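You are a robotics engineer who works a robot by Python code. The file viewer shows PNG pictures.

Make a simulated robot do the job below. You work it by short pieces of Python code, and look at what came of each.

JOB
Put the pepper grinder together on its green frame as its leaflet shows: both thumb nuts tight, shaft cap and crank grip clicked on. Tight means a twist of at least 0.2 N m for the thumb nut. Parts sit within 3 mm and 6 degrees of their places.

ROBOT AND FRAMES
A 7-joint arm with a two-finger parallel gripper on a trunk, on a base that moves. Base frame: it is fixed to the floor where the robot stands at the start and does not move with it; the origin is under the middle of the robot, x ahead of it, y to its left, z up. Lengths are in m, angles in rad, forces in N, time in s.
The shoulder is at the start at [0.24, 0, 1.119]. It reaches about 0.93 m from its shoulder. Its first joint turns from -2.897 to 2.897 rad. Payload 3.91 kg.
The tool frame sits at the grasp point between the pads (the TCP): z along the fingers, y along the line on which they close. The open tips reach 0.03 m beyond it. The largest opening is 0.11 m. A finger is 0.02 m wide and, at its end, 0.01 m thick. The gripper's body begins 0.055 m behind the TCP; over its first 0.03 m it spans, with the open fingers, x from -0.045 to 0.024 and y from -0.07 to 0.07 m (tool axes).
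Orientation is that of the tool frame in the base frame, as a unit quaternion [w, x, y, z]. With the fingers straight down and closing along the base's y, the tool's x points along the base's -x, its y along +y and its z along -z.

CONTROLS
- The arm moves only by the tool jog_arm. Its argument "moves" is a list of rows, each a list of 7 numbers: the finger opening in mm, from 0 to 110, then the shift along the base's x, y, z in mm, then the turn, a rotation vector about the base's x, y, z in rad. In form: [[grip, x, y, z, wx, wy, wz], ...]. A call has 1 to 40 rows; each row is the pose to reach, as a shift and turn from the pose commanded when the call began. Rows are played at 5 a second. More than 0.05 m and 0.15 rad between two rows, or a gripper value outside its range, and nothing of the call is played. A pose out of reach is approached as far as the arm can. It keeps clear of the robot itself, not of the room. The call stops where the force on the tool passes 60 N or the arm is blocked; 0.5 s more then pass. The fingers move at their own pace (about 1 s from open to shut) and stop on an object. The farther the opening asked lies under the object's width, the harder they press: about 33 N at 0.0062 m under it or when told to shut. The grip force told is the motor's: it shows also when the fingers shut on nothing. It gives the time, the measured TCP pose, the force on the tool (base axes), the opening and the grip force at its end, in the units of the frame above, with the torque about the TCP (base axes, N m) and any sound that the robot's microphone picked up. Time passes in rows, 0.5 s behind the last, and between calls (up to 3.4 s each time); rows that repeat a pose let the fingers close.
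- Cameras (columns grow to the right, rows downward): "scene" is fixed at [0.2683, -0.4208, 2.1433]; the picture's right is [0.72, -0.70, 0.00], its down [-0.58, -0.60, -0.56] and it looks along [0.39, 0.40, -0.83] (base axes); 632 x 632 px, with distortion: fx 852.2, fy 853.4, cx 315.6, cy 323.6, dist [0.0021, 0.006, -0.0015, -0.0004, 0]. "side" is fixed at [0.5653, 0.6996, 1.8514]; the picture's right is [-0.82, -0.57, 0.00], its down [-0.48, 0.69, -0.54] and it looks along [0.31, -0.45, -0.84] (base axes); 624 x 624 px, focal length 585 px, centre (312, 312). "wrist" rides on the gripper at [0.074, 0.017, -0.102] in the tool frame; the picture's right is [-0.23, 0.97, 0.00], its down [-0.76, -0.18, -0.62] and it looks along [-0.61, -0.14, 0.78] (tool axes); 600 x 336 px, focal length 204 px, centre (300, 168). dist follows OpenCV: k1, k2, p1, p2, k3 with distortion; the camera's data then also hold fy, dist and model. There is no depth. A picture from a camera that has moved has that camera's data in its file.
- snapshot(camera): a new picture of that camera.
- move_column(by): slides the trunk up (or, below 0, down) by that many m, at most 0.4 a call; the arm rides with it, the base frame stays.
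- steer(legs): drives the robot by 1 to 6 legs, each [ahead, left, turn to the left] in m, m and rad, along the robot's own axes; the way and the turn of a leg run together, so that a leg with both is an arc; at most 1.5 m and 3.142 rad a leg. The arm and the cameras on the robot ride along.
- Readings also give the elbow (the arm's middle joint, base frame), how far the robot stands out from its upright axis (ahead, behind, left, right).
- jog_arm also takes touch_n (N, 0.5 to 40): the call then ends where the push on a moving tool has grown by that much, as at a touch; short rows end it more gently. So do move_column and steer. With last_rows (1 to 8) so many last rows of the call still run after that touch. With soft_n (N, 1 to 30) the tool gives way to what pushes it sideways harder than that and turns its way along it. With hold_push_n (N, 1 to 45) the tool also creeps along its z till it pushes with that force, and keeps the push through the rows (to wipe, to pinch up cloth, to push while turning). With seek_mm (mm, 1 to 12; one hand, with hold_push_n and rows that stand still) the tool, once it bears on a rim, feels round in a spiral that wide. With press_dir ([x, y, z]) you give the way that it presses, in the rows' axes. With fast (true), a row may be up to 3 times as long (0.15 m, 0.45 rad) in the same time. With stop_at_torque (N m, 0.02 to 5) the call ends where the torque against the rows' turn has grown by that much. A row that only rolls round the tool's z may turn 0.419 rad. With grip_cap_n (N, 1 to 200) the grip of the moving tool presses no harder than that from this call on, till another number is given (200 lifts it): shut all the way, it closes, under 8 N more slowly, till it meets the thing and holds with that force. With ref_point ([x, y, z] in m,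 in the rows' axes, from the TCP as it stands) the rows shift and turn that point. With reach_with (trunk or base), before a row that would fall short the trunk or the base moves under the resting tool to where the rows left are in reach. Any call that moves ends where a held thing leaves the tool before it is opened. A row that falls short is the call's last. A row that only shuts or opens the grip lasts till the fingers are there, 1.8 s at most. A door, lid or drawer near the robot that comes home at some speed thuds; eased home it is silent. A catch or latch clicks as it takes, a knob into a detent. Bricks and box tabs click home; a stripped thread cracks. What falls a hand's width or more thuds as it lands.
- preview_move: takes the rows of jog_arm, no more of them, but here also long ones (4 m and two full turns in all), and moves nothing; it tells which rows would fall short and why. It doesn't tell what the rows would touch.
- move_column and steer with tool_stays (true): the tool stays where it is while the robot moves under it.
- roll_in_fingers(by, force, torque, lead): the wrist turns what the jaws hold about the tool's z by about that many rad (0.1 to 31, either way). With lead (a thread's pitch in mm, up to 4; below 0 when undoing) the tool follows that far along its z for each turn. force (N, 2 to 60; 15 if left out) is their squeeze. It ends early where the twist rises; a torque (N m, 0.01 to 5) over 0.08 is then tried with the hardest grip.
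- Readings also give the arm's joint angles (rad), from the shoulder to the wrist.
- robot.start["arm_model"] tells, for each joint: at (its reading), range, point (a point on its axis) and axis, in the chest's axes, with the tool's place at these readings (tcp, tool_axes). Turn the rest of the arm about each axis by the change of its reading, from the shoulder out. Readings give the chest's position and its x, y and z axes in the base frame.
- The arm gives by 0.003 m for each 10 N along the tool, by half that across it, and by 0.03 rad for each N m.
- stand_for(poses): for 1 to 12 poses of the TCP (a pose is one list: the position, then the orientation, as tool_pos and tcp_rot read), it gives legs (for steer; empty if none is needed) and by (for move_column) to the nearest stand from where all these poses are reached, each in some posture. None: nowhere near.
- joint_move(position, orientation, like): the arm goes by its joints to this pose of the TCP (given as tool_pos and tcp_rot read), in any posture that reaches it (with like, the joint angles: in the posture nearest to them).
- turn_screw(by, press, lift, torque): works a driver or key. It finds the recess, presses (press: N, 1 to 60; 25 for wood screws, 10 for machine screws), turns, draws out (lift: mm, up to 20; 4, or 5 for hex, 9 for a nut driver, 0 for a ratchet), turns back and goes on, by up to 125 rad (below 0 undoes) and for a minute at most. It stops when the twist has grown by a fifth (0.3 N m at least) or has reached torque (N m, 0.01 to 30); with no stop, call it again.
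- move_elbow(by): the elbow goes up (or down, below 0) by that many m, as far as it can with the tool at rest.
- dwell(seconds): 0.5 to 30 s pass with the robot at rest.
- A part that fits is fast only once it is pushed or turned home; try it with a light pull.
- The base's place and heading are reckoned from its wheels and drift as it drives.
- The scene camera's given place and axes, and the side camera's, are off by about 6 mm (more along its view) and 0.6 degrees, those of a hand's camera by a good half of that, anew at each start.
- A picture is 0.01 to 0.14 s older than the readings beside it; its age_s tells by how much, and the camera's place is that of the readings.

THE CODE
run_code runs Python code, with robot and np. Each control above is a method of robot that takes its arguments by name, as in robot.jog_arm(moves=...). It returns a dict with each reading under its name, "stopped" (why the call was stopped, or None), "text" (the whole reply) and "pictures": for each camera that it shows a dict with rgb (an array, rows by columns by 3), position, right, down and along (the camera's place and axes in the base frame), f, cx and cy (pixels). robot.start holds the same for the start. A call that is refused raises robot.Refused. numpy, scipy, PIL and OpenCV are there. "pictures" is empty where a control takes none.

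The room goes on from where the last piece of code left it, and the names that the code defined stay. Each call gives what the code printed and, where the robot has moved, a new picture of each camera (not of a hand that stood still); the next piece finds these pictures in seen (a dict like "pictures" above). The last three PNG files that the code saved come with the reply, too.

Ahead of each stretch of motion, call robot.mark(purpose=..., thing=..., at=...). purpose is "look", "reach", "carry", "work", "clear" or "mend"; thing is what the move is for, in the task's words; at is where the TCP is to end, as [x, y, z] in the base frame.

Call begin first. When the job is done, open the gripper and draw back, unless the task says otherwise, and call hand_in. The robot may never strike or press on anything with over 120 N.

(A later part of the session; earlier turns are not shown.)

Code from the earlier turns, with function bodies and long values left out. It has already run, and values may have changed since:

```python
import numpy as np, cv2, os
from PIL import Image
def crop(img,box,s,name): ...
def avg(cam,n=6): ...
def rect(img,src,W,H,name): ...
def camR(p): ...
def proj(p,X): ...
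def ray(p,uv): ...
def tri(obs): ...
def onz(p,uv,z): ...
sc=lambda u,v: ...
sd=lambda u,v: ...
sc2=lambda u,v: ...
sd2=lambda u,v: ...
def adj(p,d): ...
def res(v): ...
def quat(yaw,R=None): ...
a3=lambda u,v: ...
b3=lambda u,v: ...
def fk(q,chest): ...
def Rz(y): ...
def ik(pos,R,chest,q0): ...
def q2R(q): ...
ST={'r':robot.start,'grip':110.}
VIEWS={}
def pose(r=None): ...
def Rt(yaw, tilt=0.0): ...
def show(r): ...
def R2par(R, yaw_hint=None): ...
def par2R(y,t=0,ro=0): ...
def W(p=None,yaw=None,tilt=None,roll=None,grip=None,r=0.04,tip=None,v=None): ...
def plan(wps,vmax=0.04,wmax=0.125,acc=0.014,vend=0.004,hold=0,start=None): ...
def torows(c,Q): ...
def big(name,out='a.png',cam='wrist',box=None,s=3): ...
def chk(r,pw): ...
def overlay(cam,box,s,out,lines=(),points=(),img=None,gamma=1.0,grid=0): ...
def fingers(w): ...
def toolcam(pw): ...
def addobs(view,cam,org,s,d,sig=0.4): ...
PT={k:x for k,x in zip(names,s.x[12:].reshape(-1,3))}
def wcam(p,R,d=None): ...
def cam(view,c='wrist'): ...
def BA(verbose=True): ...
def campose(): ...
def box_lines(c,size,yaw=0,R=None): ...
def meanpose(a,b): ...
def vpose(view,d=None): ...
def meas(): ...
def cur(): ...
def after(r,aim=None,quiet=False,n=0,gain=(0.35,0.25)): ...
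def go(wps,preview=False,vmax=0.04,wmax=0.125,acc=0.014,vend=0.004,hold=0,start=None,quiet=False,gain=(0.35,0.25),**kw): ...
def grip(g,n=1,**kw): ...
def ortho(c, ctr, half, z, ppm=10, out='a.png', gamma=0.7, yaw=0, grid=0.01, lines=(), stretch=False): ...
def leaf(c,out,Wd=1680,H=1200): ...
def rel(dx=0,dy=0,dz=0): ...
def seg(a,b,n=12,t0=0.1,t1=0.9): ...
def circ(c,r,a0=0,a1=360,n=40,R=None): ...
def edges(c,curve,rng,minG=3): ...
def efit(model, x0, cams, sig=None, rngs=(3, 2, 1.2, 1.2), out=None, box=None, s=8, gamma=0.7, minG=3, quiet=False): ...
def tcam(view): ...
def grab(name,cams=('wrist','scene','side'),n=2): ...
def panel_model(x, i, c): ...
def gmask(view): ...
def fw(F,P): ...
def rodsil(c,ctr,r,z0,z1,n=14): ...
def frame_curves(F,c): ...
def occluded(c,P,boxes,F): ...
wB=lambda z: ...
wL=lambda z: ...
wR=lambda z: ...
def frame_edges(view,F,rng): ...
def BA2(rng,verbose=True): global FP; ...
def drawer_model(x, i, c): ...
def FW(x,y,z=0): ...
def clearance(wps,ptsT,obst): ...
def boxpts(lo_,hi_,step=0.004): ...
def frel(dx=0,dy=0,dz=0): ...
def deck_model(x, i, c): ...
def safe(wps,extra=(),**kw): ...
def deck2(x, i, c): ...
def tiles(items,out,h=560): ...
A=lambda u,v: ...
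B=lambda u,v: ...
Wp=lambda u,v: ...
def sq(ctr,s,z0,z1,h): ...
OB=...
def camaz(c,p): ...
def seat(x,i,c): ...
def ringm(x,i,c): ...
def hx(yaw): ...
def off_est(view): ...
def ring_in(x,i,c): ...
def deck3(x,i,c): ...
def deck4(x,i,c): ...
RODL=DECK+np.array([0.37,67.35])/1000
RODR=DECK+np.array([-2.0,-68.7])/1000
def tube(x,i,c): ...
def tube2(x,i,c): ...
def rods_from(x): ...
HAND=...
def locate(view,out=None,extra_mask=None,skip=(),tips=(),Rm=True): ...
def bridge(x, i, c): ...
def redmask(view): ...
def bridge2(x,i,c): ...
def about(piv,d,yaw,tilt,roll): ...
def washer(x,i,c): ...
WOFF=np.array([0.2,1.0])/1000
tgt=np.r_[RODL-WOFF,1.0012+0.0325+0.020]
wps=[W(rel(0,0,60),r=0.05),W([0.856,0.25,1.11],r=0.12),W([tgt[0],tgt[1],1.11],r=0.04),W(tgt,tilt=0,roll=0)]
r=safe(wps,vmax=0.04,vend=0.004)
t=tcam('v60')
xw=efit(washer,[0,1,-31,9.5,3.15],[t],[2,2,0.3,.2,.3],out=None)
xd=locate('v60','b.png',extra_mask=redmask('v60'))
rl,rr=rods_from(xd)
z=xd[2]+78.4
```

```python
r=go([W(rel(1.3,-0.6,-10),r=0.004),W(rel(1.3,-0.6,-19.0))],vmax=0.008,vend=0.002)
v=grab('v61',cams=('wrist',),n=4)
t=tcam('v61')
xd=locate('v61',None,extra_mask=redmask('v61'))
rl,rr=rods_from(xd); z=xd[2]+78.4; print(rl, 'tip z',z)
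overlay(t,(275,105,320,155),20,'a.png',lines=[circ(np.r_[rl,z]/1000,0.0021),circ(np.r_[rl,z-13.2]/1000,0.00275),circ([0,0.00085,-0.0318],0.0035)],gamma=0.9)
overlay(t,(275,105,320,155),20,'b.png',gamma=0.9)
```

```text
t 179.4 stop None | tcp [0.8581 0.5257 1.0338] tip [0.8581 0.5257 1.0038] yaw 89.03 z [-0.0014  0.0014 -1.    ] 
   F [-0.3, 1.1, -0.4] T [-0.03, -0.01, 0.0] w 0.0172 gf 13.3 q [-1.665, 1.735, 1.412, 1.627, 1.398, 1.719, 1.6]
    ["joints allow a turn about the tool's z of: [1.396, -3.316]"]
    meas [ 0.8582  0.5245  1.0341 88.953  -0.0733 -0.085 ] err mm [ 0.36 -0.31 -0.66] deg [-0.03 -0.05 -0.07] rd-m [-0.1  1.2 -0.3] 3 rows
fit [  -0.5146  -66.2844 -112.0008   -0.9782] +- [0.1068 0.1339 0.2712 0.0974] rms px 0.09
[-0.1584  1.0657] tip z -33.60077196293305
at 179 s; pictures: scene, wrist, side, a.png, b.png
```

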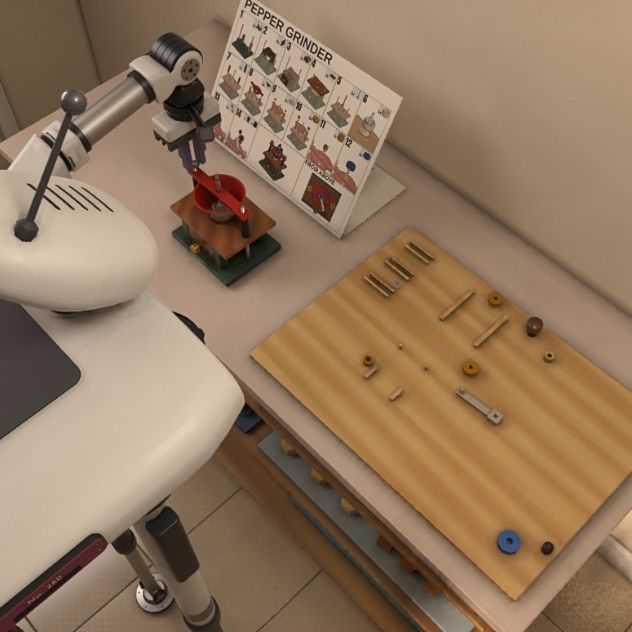

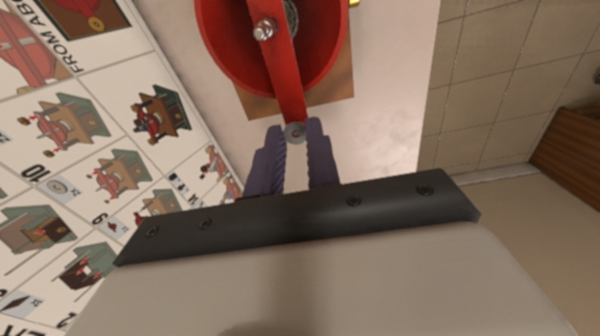

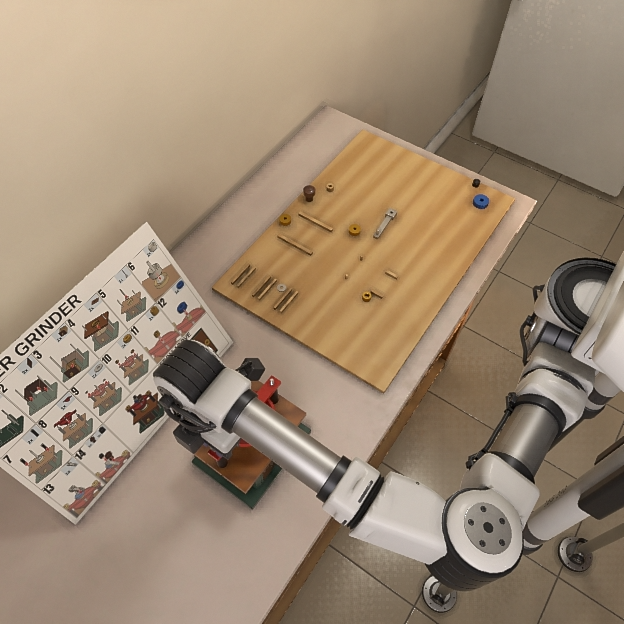

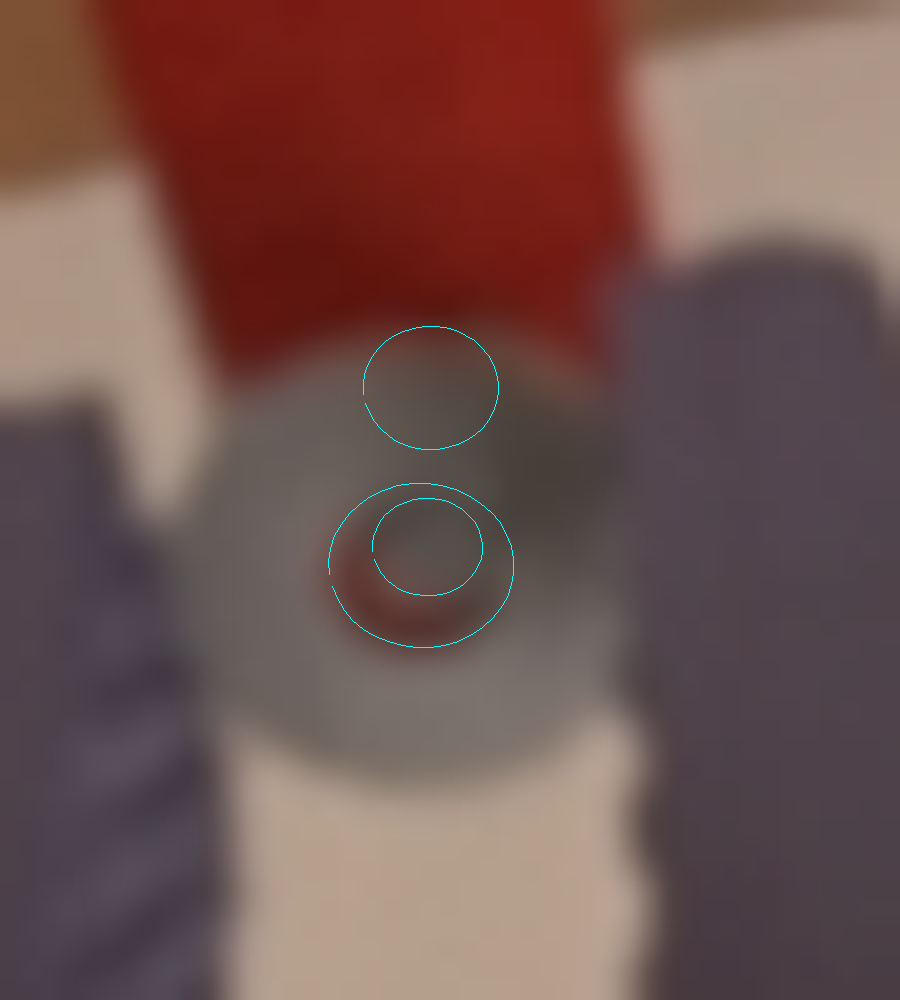

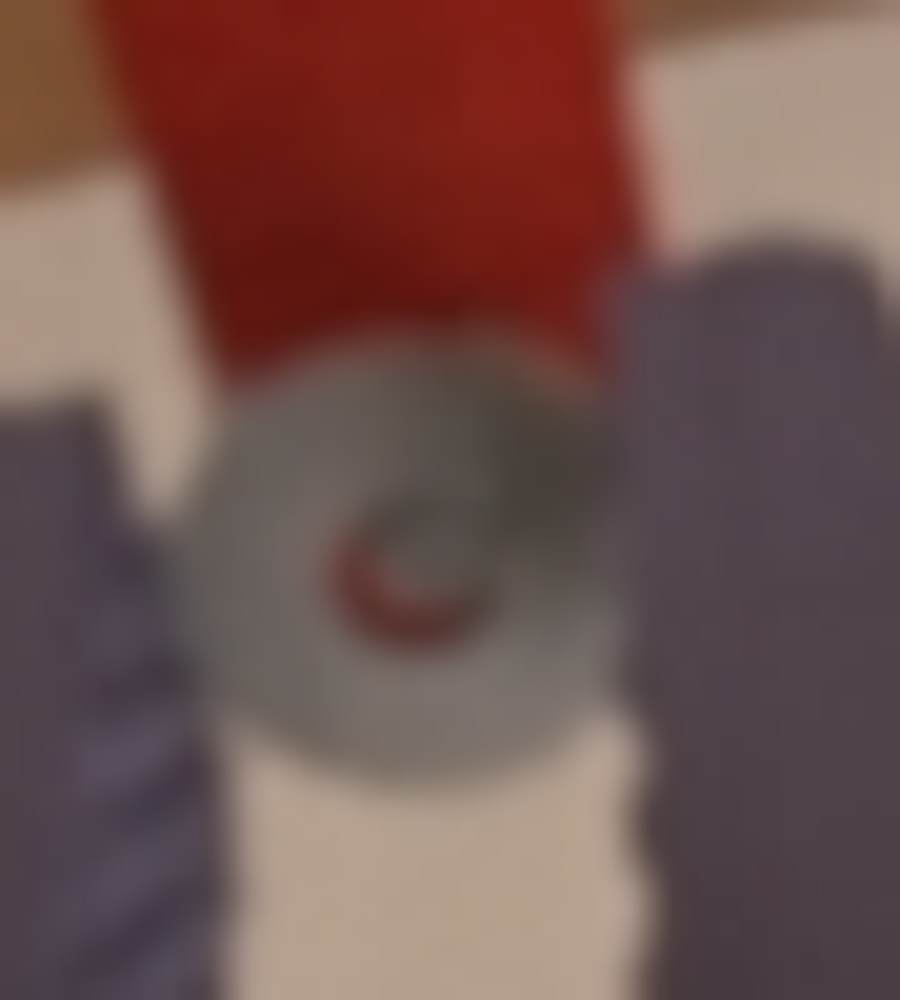

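```python
r=go([W(rel(-0.55,0,-1.0),r=0.001,v=0.002),W(rel(-0.55,0,-15.0))],vmax=0.003,vend=0.0015,touch_n=2.5)
v=grab('v62',cams=('wrist',),n=3)
t=tcam('v62')
xd=locate('v62',None,extra_mask=redmask('v62'))
rl,rr=rods_from(xd); z=xd[2]+78.4; print(rl, 'tip z',z,'bridge top',xd[2]+65.3)
overlay(t,(265,100,330,160),16,'b.png',gamma=0.9)
```

```text
t 181.4 stop stopped in row 6: the force on the tool changed by as much as was asked; the commanded pose now lies on the row's line, as far along as the tool got | tcp [0.8567 0.5256 1.0194] tip [0.8567 0.5257 0.9894] yaw 89.03 z [ 0.      0.0028 -1.    ] 
   F [0.0, -0.1, 0.3] T [-0.04, 0.0, 0.01] w 0.0172 gf 12.2 q [-1.669, 1.716, 1.431, 1.639, 1.415, 1.7, 1.599]
    ["joints allow a turn about the tool's z of: [1.396, -3.84]", "stopped in row 6: the force on the tool changed by as much as was asked; the commanded pose now lies on the row's line, as far along as the tool got"]
    meas [ 0.8573  0.5253  1.0191 88.9267 -0.107   0.0332] err mm [-0.09  0.58 -0.36] deg [-0.05 -0.07  0.06] rd-m [-0.6  0.3  0.3] 6 rows
fit [ -0.2487 -66.2183 -97.9465  -1.022 ] +- [0.1108 0.1404 0.2566 0.0994] rms px 0.10
[0.1589 1.1315] tip z -19.546523861913684 bridge top -32.64652386191369
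at 181 s; pictures: scene, wrist, side, b.png
```

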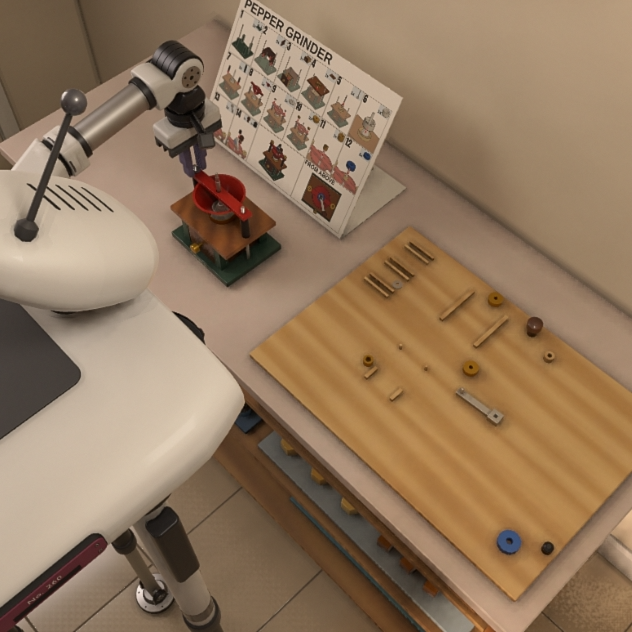

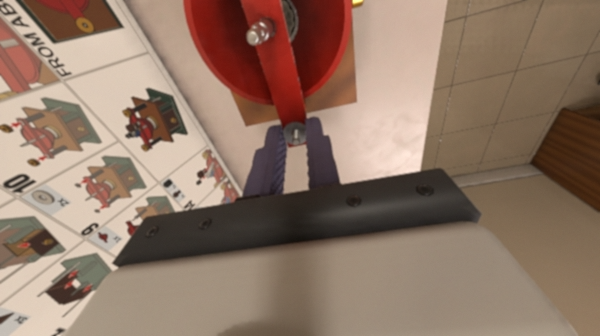

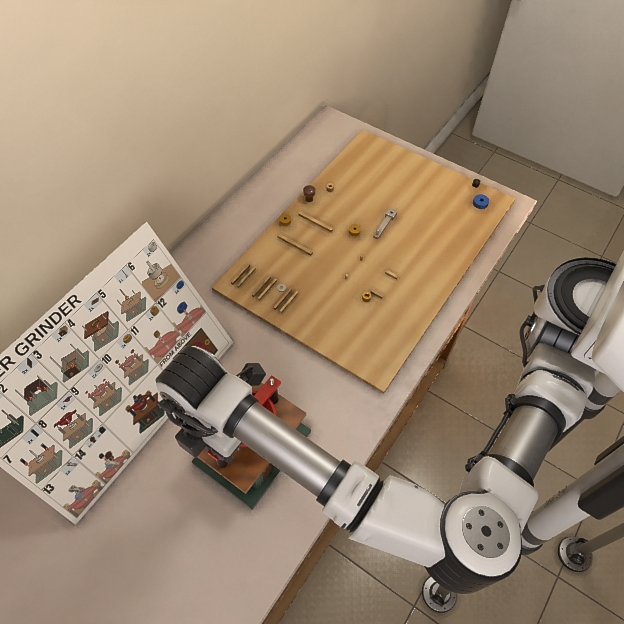

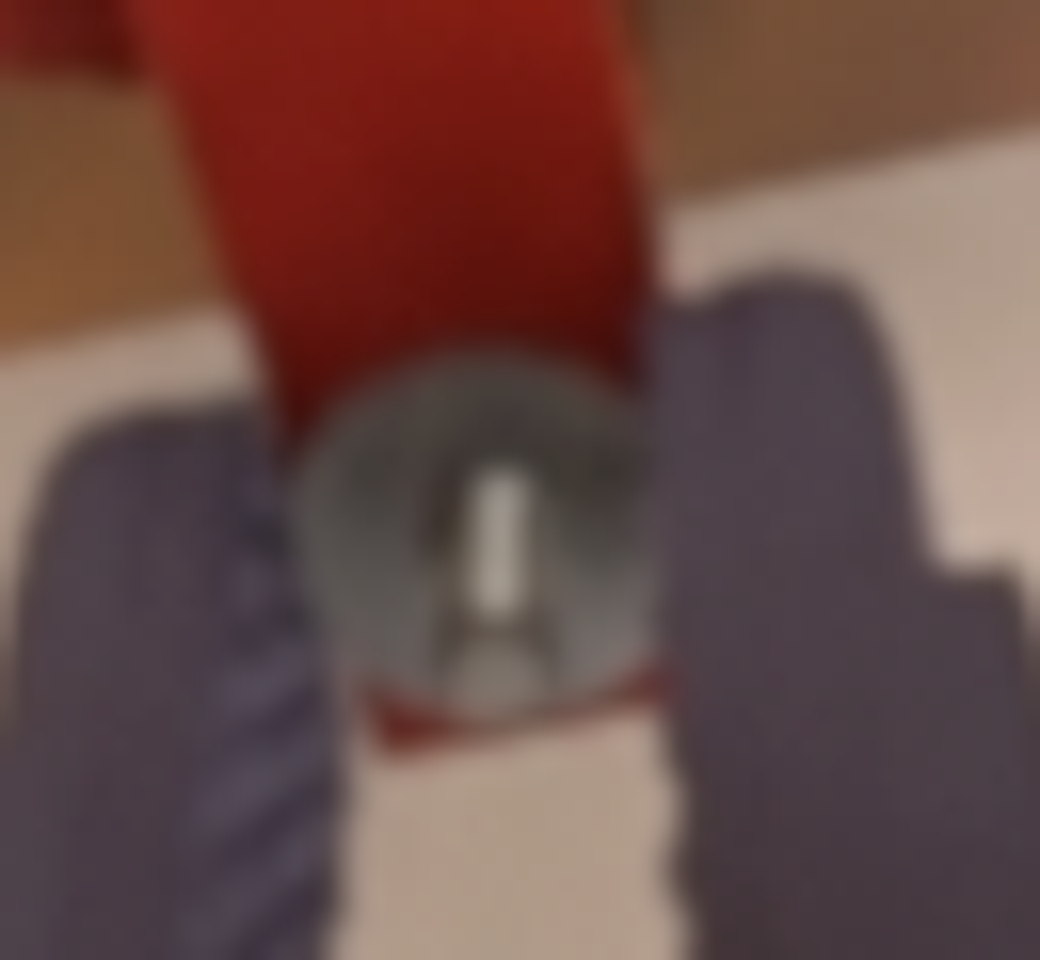

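```python
robot.mark(purpose='clear',thing='first washer',at=list(rel(0,0,60)))
r=grip(29,1)
w2=np.array(PT['washer2']); print(w2)
robot.mark(purpose='reach',thing='second washer',at=[w2[0],w2[1],0.882])
c=cur()
wps=[W([c[0],c[1],1.115],r=0.04),W([0.93,0.30,1.115],yaw=140,r=0.08),W([w2[0],w2[1],0.99],yaw=179,r=0.06),W([w2[0],w2[1],0.897],tilt=0,roll=0)]
r=safe(wps,vmax=0.04,vend=0.004)
v=grab('v63',n=3); print(r['elbow'])
t=tcam('v63')
x=efit(washer,[0,0,-46,9.5,3.15],[t],[2,2,0.5,.2,.3],out='b.png')
overlay(t,(200,40,400,200),6,'a.png',gamma=0.8)
```

```text
t 182.2 stop None | tcp [0.8567 0.5255 1.0194] tip [0.8567 0.5256 0.9894] yaw 89.03 z [ 0.      0.0028 -1.    ] 
   F [0.6, 0.6, -0.7] T [-0.01, -0.02, -0.02] w 0.0291 gf 0.1 q [-1.669, 1.716, 1.431, 1.639, 1.415, 1.7, 1.599]
    ['mean force: [0.19, -0.16, 0.35]', "joints allow a turn about the tool's z of: [1.396, -3.84]"]
    meas [ 0.8573  0.5253  1.0191 88.9267 -0.107   0.0332] err mm [ 0.   -0.05  0.  ] deg [0. 0. 0.] rd-m [-0.6  0.2  0.3] 0 rows
[1.0152 0.1537 0.8516]
t 186.6 stop None | tcp [1.0158 0.1536 0.8975] tip [1.0159 0.1535 0.8675] yaw 179.08 z [ 0.004 -0.002 -1.   ] 
   F [1.0, 0.1, -0.3] T [0.01, 0.0, -0.03] w 0.0291 gf 0.1 q [-0.906, 1.754, 1.763, 1.758, 1.424, 1.347, -0.803]
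    ["joints allow a turn about the tool's z of: [3.665, -2.269]"]
    meas [  1.0155   0.1537   0.8976 179.0589   0.2533  -0.1091] err mm [0.33 0.02 0.56] deg [ 0.06  0.25 -0.11] rd-m [ 0.3 -0.1 -0.1] 20 rows
[0.7475, 0.3894, 1.1734]
fit [ -0.613    0.2667 -45.9449   9.651    3.0928] +- [0.2488 0.0878 0.5046 0.0606 0.0546] rms px 0.14
at 187 s; pictures: scene, wrist, side, b.png, a.png
```

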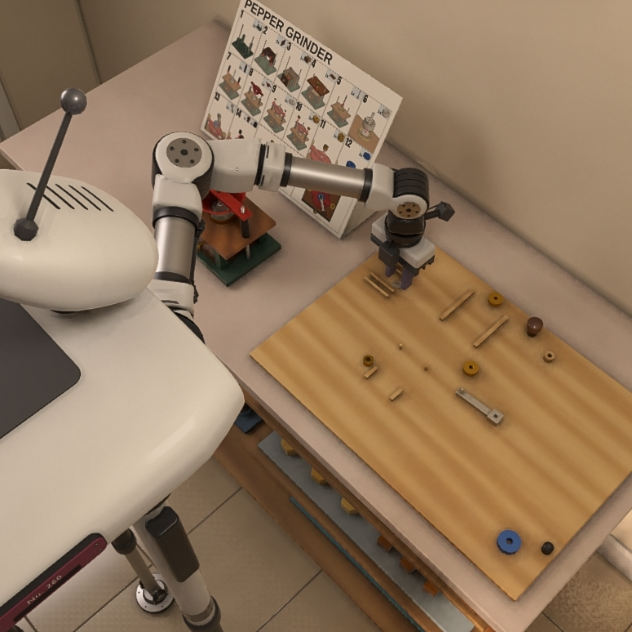

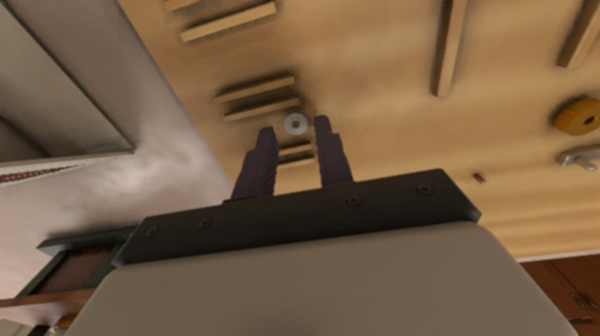

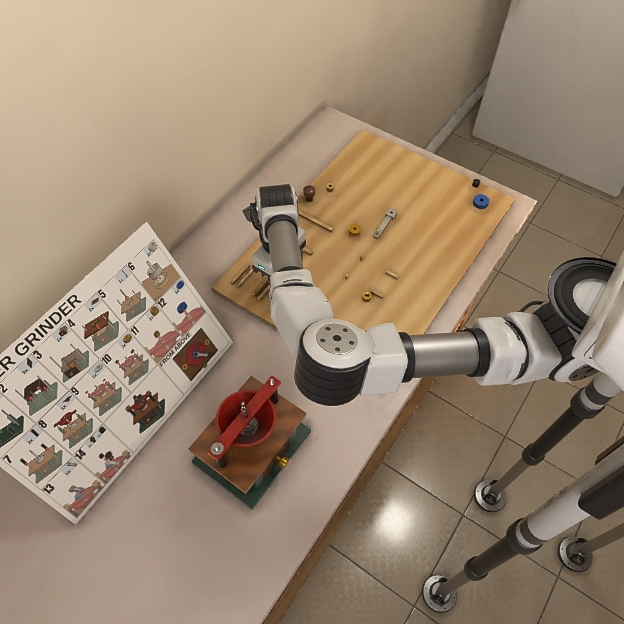

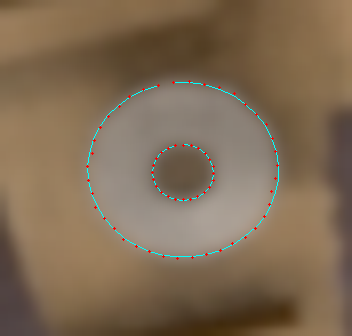

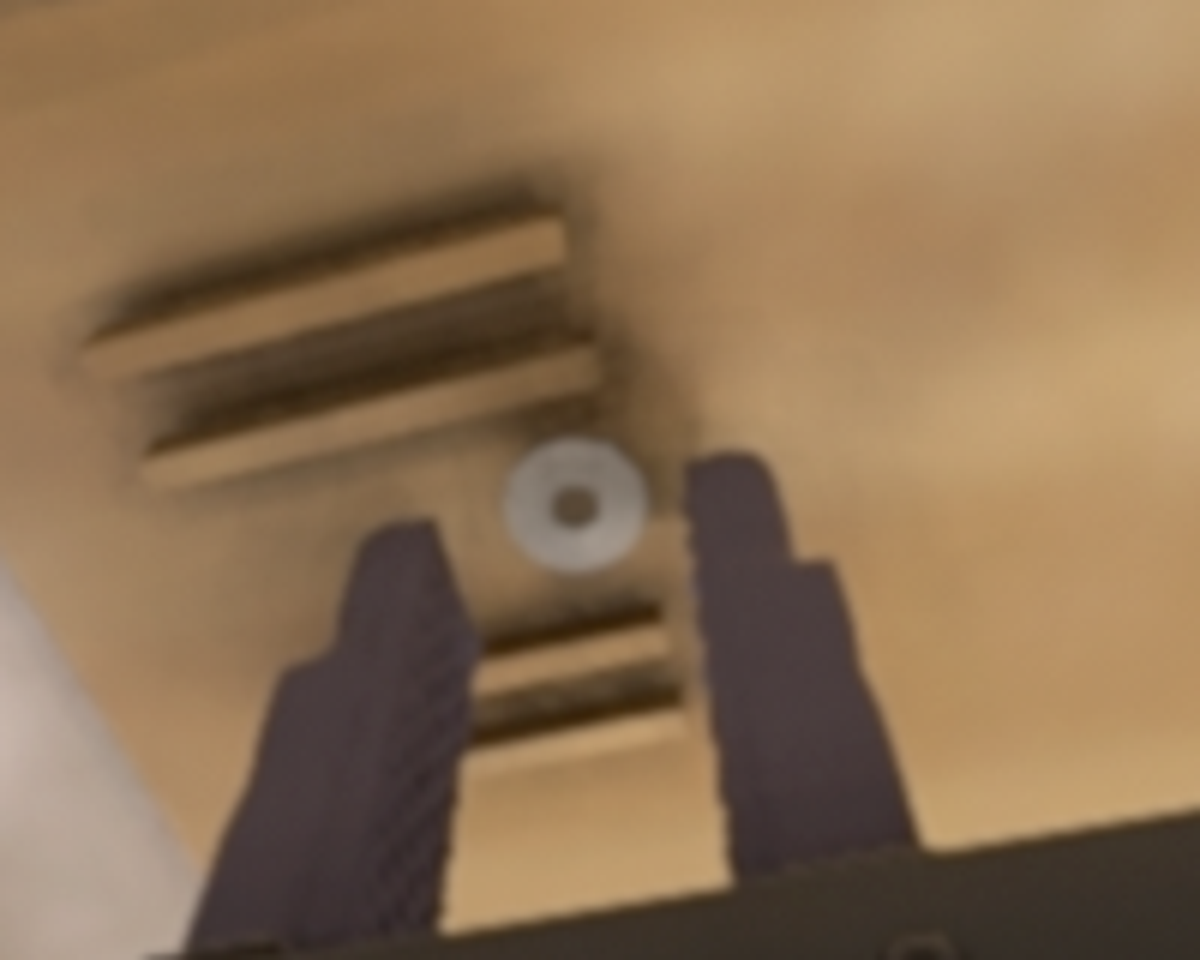

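```python
t=tcam('v63')
for uv in [(200+540/6,40+400/6),(200+597/6,40+385/6),(200+560/6,40+648/6),(200+660/6,40+624/6)]:
    print(onz(t,uv,-0.0479+0.008)*1000)
for uv in [(200+560/6,40+625/6),(200+655/6,40+604/6)]:
    print('base',onz(t,uv,-0.0479)*1000)
```

```text
[ 17.2876  -0.0179 -39.9   ]
[ 17.4215  -7.2292 -39.9   ]
[-18.0333   6.9922 -39.9   ]
[-17.5883  -7.4751 -39.9   ]
base [-19.1565   7.4811 -47.9   ]
base [-19.0604  -6.7572 -47.9   ]
at 187 s; pictures: none, as the robot has not moved
```

```python
ST['est'][4]=0.15
p=rel(-0.6,0.3,0)
r=go([W([p[0],p[1],0.886],tilt=0,roll=0,r=0.002,v=0.005),W([p[0],p[1],0.8795],v=0.0015)],vmax=0.005,vend=0.001,touch_n=2.5)
if r['stopped'] and abs(r['tool_pos'][2]-0.882)<0.002:
    r=grip(0,1,grip_cap_n=14)
v=grab('v64',cams=('wrist',),n=3)
x=efit(washer,[0,0,-31,9.5,3.15],[tcam('v64')],[2,2,0.3,.3,.5],out='b.png')
overlay(tcam('v64'),(220,70,380,200),7,'a.png',gamma=0.8)
```

```text
t 188.8 stop stopped in row 7: the force on the tool changed by as much as was asked; the commanded pose now lies on the row's line, as far along as the tool got | tcp [1.0143 0.1545 0.8822] tip [1.0144 0.1544 0.8522] yaw 179.08 z [ 0.004 -0.002 -1.   ] 
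   F [0.5, -0.1, 0.0] T [-0.02, 0.0, -0.01] w 0.0291 gf 0.0 q [-0.904, 1.735, 1.787, 1.759, 1.449, 1.326, -0.808]
    ["joints allow a turn about the tool's z of: [3.665, -2.269]", "stopped in row 7: the force on the tool changed by as much as was asked; the commanded pose now lies on the row's line, as far along as the tool got"]
    meas [  1.014    0.1544   0.8816 179.0612   0.2264  -0.0576] err mm [-0.68  0.4   2.11] deg [ 0.05  0.23 -0.06] rd-m [0.3 0.1 0.6] 7 rows
t 190.2 stop None | tcp [1.0143 0.1545 0.8823] tip [1.0144 0.1544 0.8523] yaw 179.08 z [ 0.004 -0.002 -1.   ] 
   F [-0.1, -0.2, -1.0] T [-0.01, -0.02, -0.01] w 0.0169 gf 12.8 q [-0.904, 1.735, 1.787, 1.759, 1.449, 1.326, -0.806]
    ['mean force: [0.23, 0.04, 0.09]', "joints allow a turn about the tool's z of: [3.665, -2.269]"]
    meas [  1.014    0.1544   0.8817 179.0612   0.2221  -0.0586] err mm [-0.01 -0.    0.06] deg [-0. -0. -0.] rd-m [0.3 0.1 0.6] 0 rows
fit [ -0.1806   0.0865 -30.9885   9.7743   2.8609] +- [0.1681 0.0862 0.2996 0.0684 0.0615] rms px 0.29
at 190 s; pictures: scene, wrist, side, b.png, a.png
```

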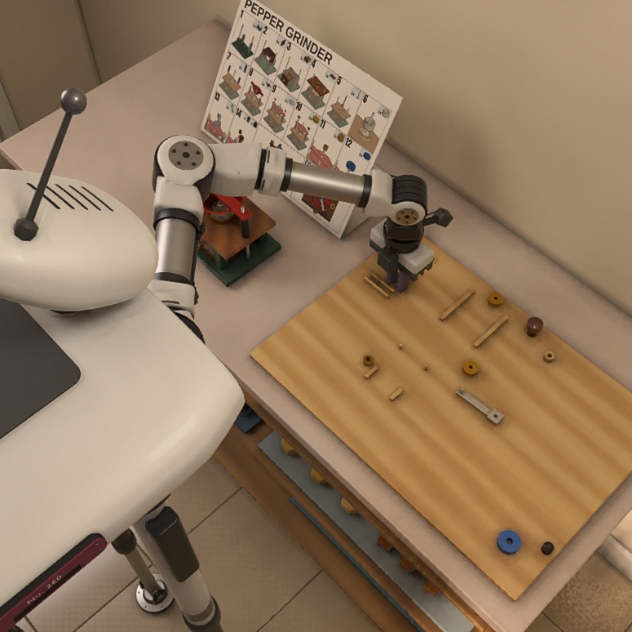

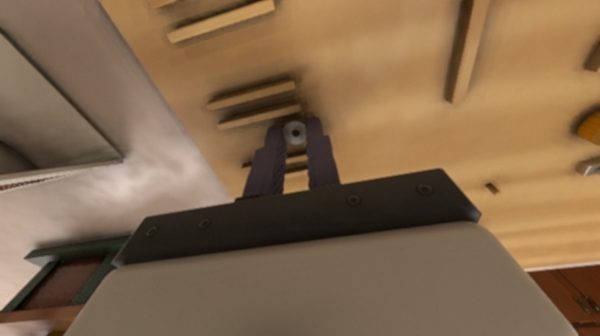

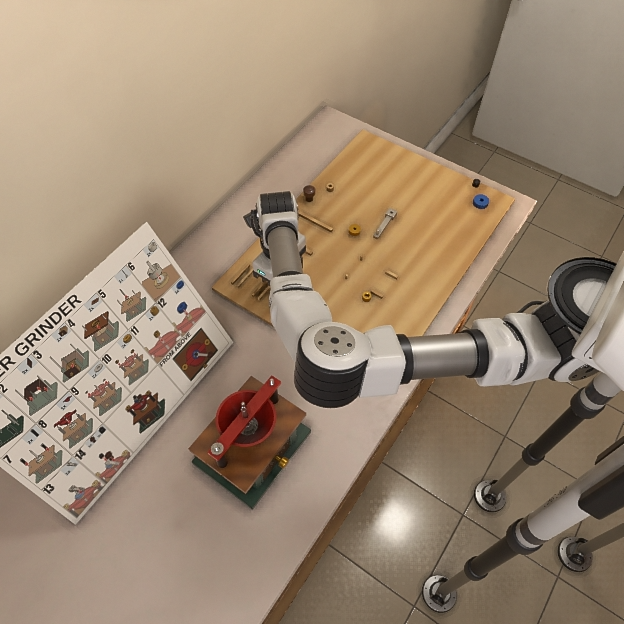

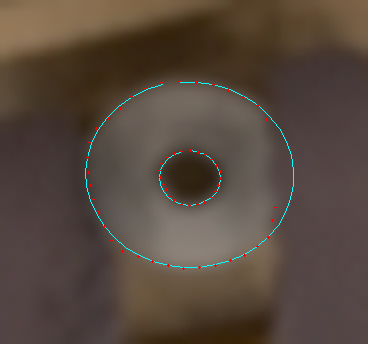

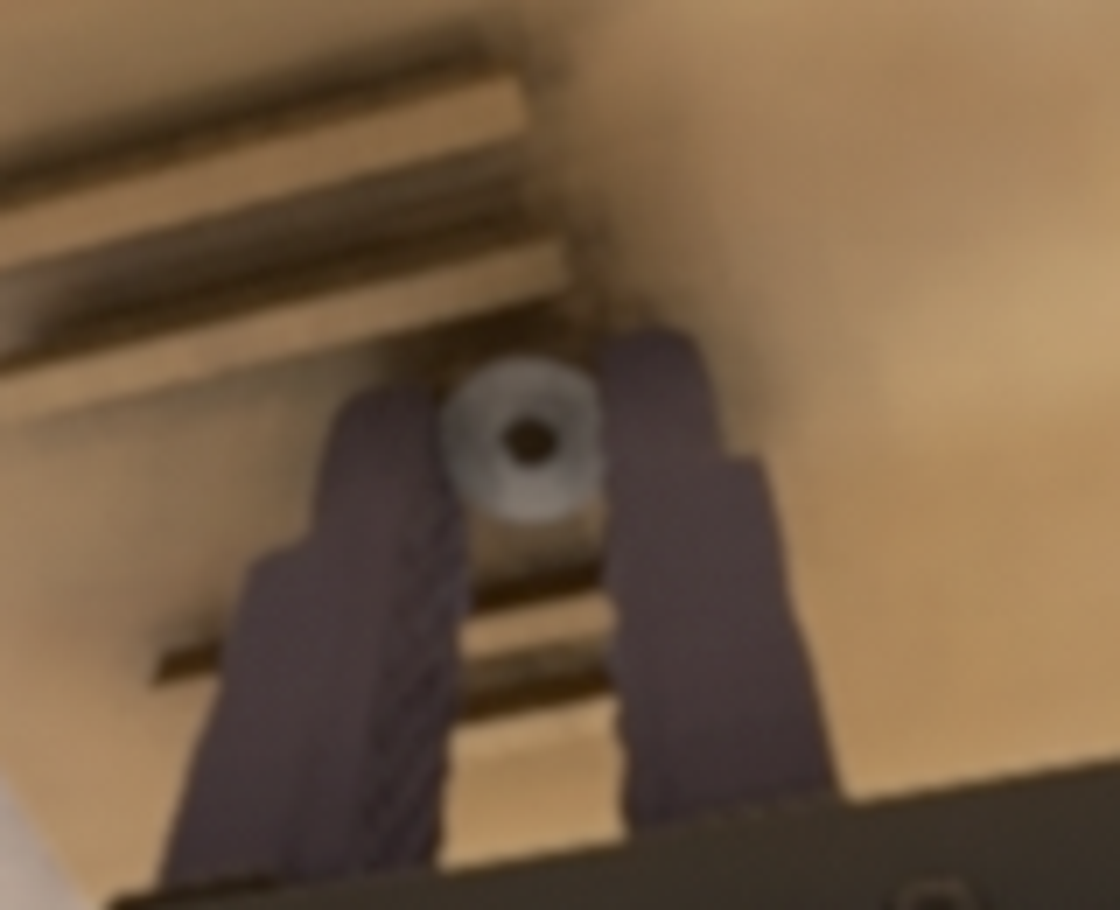

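```python
tgt=np.r_[RODR+np.array([0.0002,-0.0001]),1.0365]
robot.mark(purpose='carry',thing='second washer',at=[tgt[0],tgt[1],1.020])
c=cur()
wps=[W(rel(0,0,70),r=0.05),W([0.90,0.29,1.075],r=0.08),W([tgt[0],tgt[1],1.08],r=0.03),W(tgt,tilt=0,roll=0)]
r=safe(wps,vmax=0.04,vend=0.002)
v=grab('v65',n=3); print(r['elbow'])
t=tcam('v65')
xd=locate('v65','b.png',extra_mask=redmask('v65'))
rl,rr=rods_from(xd); z=xd[2]+78.4; print(rr, 'tip z',z)
overlay(t,(275,105,320,155),20,'a.png',lines=[circ(np.r_[rr,z]/1000,0.0021),circ([-0.0003,0.0001,-0.0318],0.0035)],gamma=0.9)
```

```text
t 193.3 stop None | tcp [0.8539 0.3897 1.037 ] tip [0.8538 0.3898 1.007 ] yaw 179.08 z [-0.002  0.002 -1.   ] 
   F [0.3, 0.3, 0.3] T [0.03, -0.02, -0.02] w 0.0168 gf 12.4 q [-1.662, 1.827, 1.41, 1.974, 1.272, 1.616, -0.325]
    ["joints allow a turn about the tool's z of: [3.316, -1.047]"]
    meas [  0.8539   0.3897   1.0373 178.9717  -0.1501   0.1365] err mm [-0.68 -0.47  0.79] deg [-0.09 -0.15  0.14] rd-m [-0.  -0.  -0.3] 14 rows
[0.5044, 0.4761, 1.2182]
fit [   2.1041   67.8911 -113.7871   -0.6454] +- [0.0625 0.0854 0.1831 0.0628] rms px 0.30
[ 0.5173 -0.8197] tip z -35.387054638272446
at 193 s; pictures: scene, wrist, side, b.png, a.png
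```

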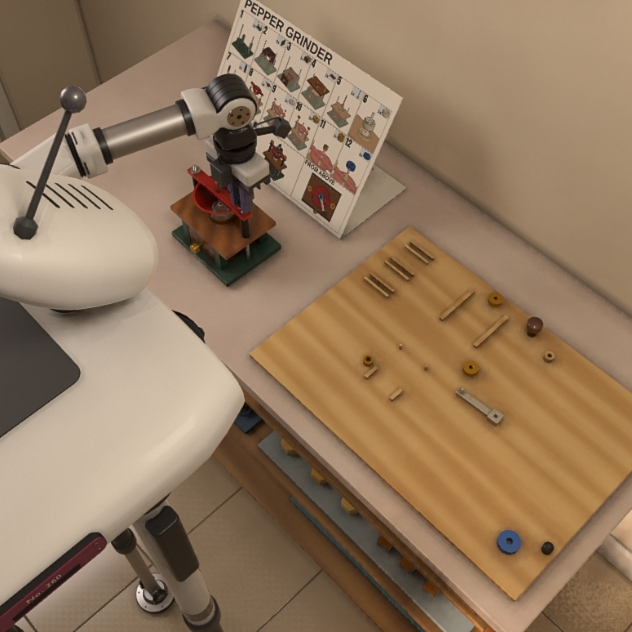

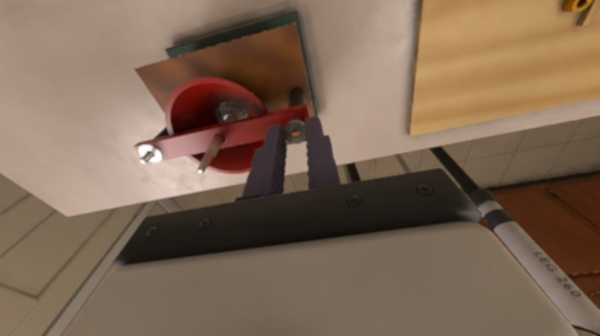

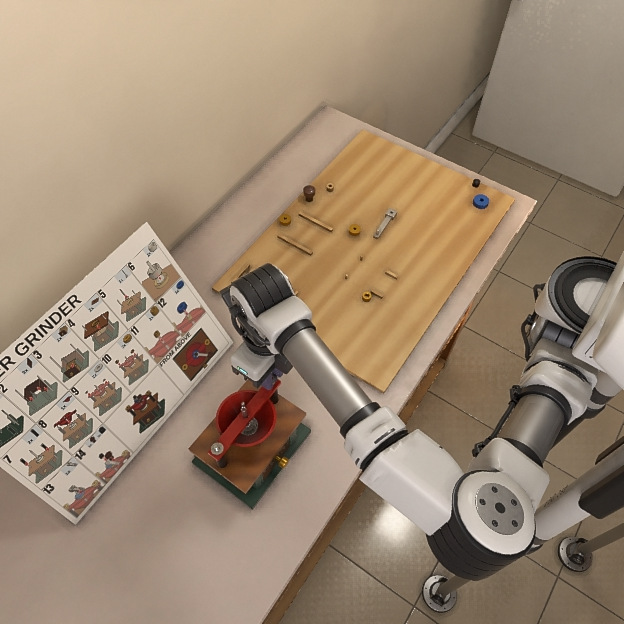

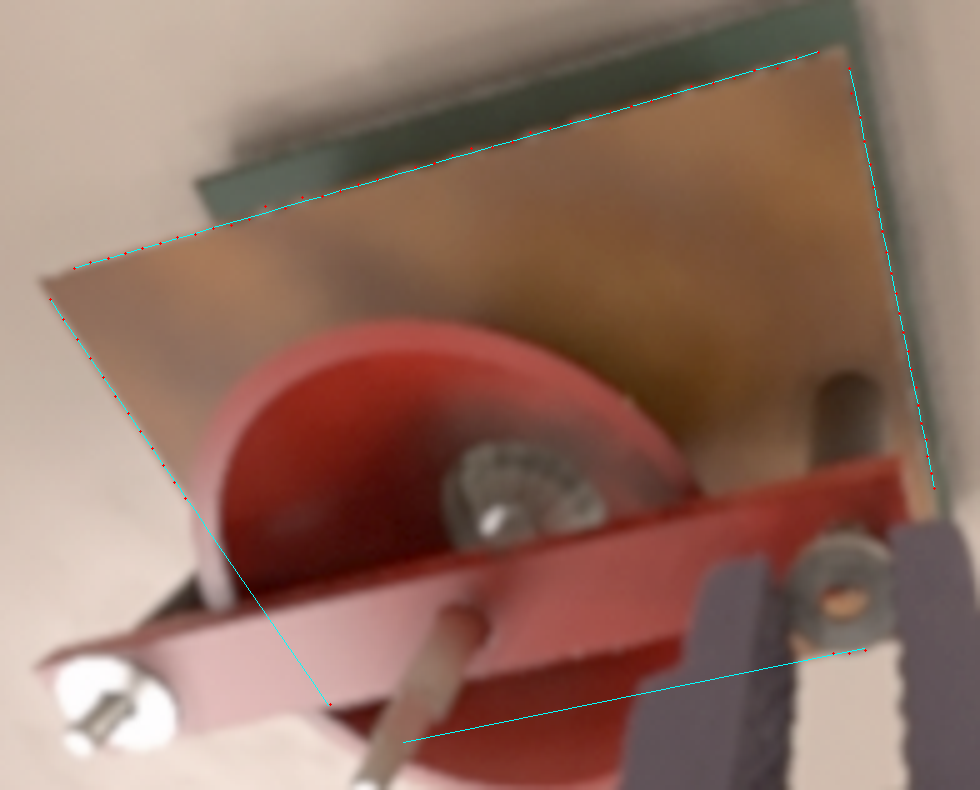

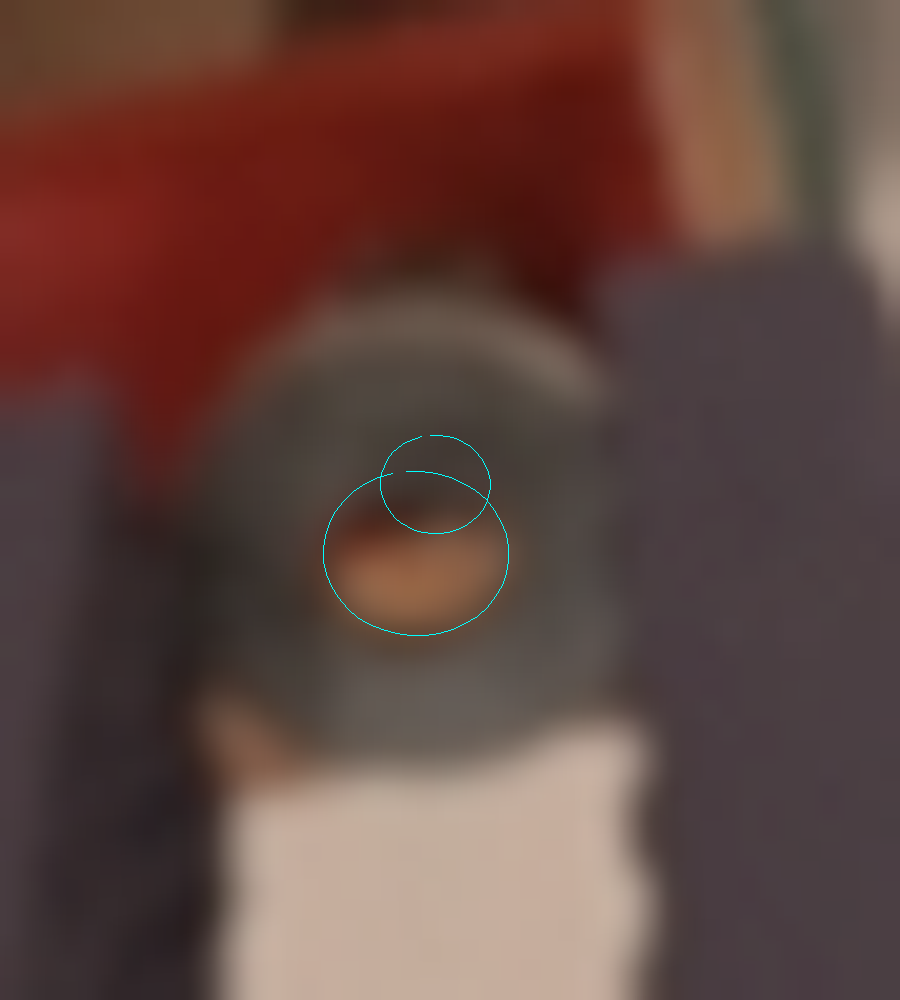

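```python
t=tcam('v65')
print(onz(t,(275+425/20,105+238/20),-0.0486)*1000,'near edge of foot')
print(onz(t,(275+415/20,105+555/20),-0.0318)*1000,'hole')
print(onz(t,(275+415/20,105+525/20),-0.0354)*1000,'far edge of tip')
overlay(t,(275,105,320,155),20,'a.png',lines=[circ([0.0009,-0.0005,-0.0354],0.0021),circ([0.0009,-0.0005,-0.0486],0.0032),circ([-0.0003,0.0001,-0.0318],0.0035)],gamma=0.55)
g=VIEWS['v65']['wrist']['rgb'].astype(float)
q=g[105:155,275:320]; ch=np.clip((q[...,1]/(q[...,0]+1))*280,0,255).astype(np.uint8)
Image.fromarray(ch).resize((900,1000),Image.BICUBIC).save('b.png')
```

```text
[  4.5298  -1.2932 -48.6   ] near edge of foot
[ -0.3077   0.1491 -31.8   ] hole
[ -0.963    0.3718 -35.4   ] far edge of tip
at 193 s; pictures: a.png, b.png
```

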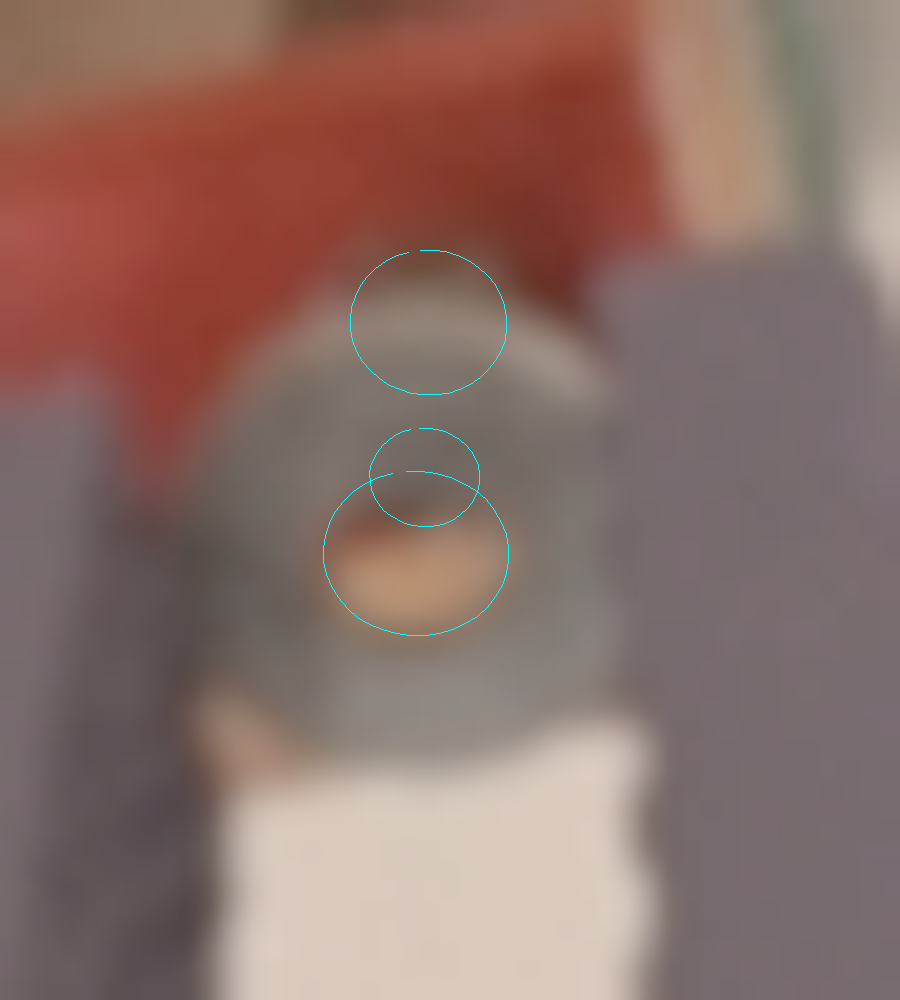

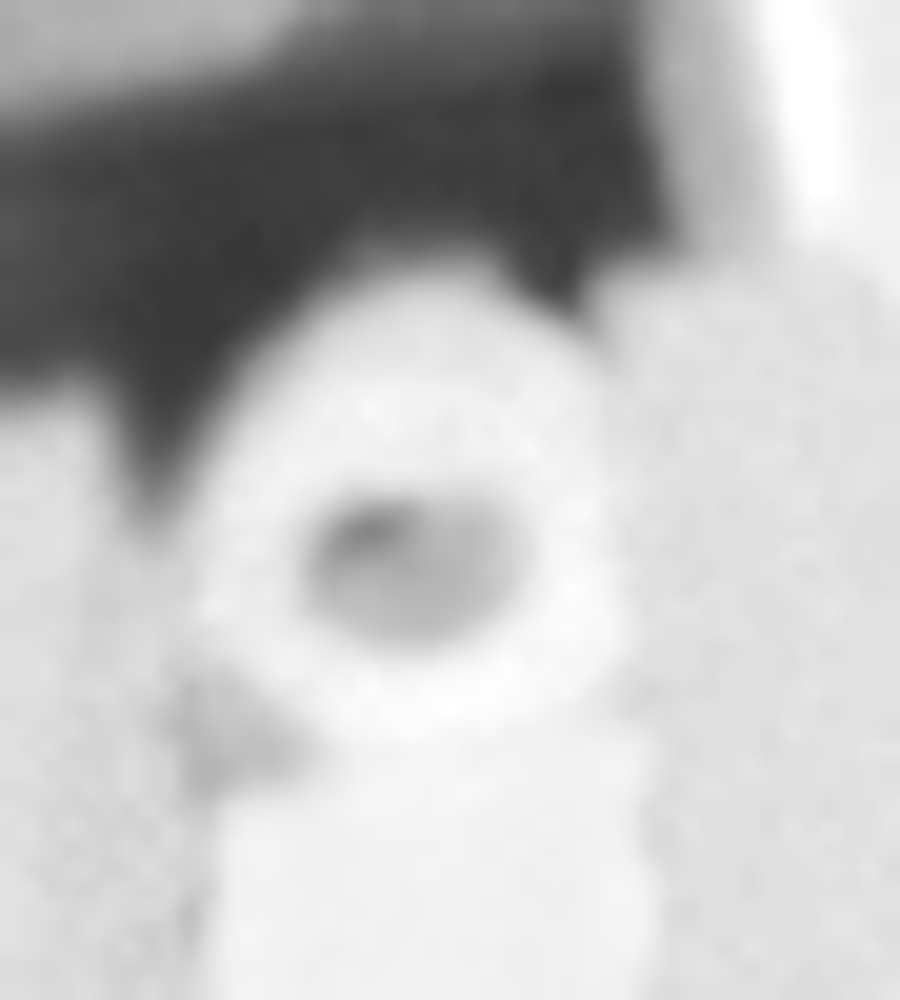

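```python
r=go([W(rel(1.6,-0.7,-0.8),r=0.0005),W(rel(1.6,-0.7,-2.4))],vmax=0.002,vend=0.001,touch_n=2.5)
v=grab('v66',cams=('wrist',),n=4)
t=tcam('v66')
xd=locate('v66',None,extra_mask=redmask('v66'))
rl,rr=rods_from(xd); z=xd[2]+78.4; print(rr, 'tip z',z)
overlay(t,(275,105,320,155),20,'a.png',gamma=0.55)
g=VIEWS['v66']['wrist']['rgb'].astype(float)
q=g[105:155,275:320]; ch=np.clip((q[...,1]/(q[...,0]+1))*280,0,255).astype(np.uint8)
Image.fromarray(ch).resize((900,1000),Image.BICUBIC).save('b.png')
```

```text
t 194.0 stop None | tcp [0.8573 0.3892 1.0349] tip [0.8572 0.3893 1.0049] yaw 179.08 z [-0.002  0.002 -1.   ] 
   F [0.0, 0.2, 0.2] T [-0.01, 0.0, 0.03] w 0.0168 gf 12.3 q [-1.655, 1.826, 1.415, 1.972, 1.276, 1.613, -0.326]
    ["joints allow a turn about the tool's z of: [3.316, -1.222]"]
    meas [  0.857    0.3894   1.0348 179.0115  -0.1035   0.1143] err mm [1.08 0.05 0.4 ] deg [-0.03 -0.07  0.08] rd-m [ 0.3 -0.2  0.1] 2 rows
fit [   0.0547   68.8783 -111.879    -0.6773] +- [0.0637 0.1041 0.1892 0.0655] rms px 0.34
[-1.5703  0.1684] tip z -33.47899729557264
at 194 s; pictures: scene, wrist, side, a.png, b.png
```

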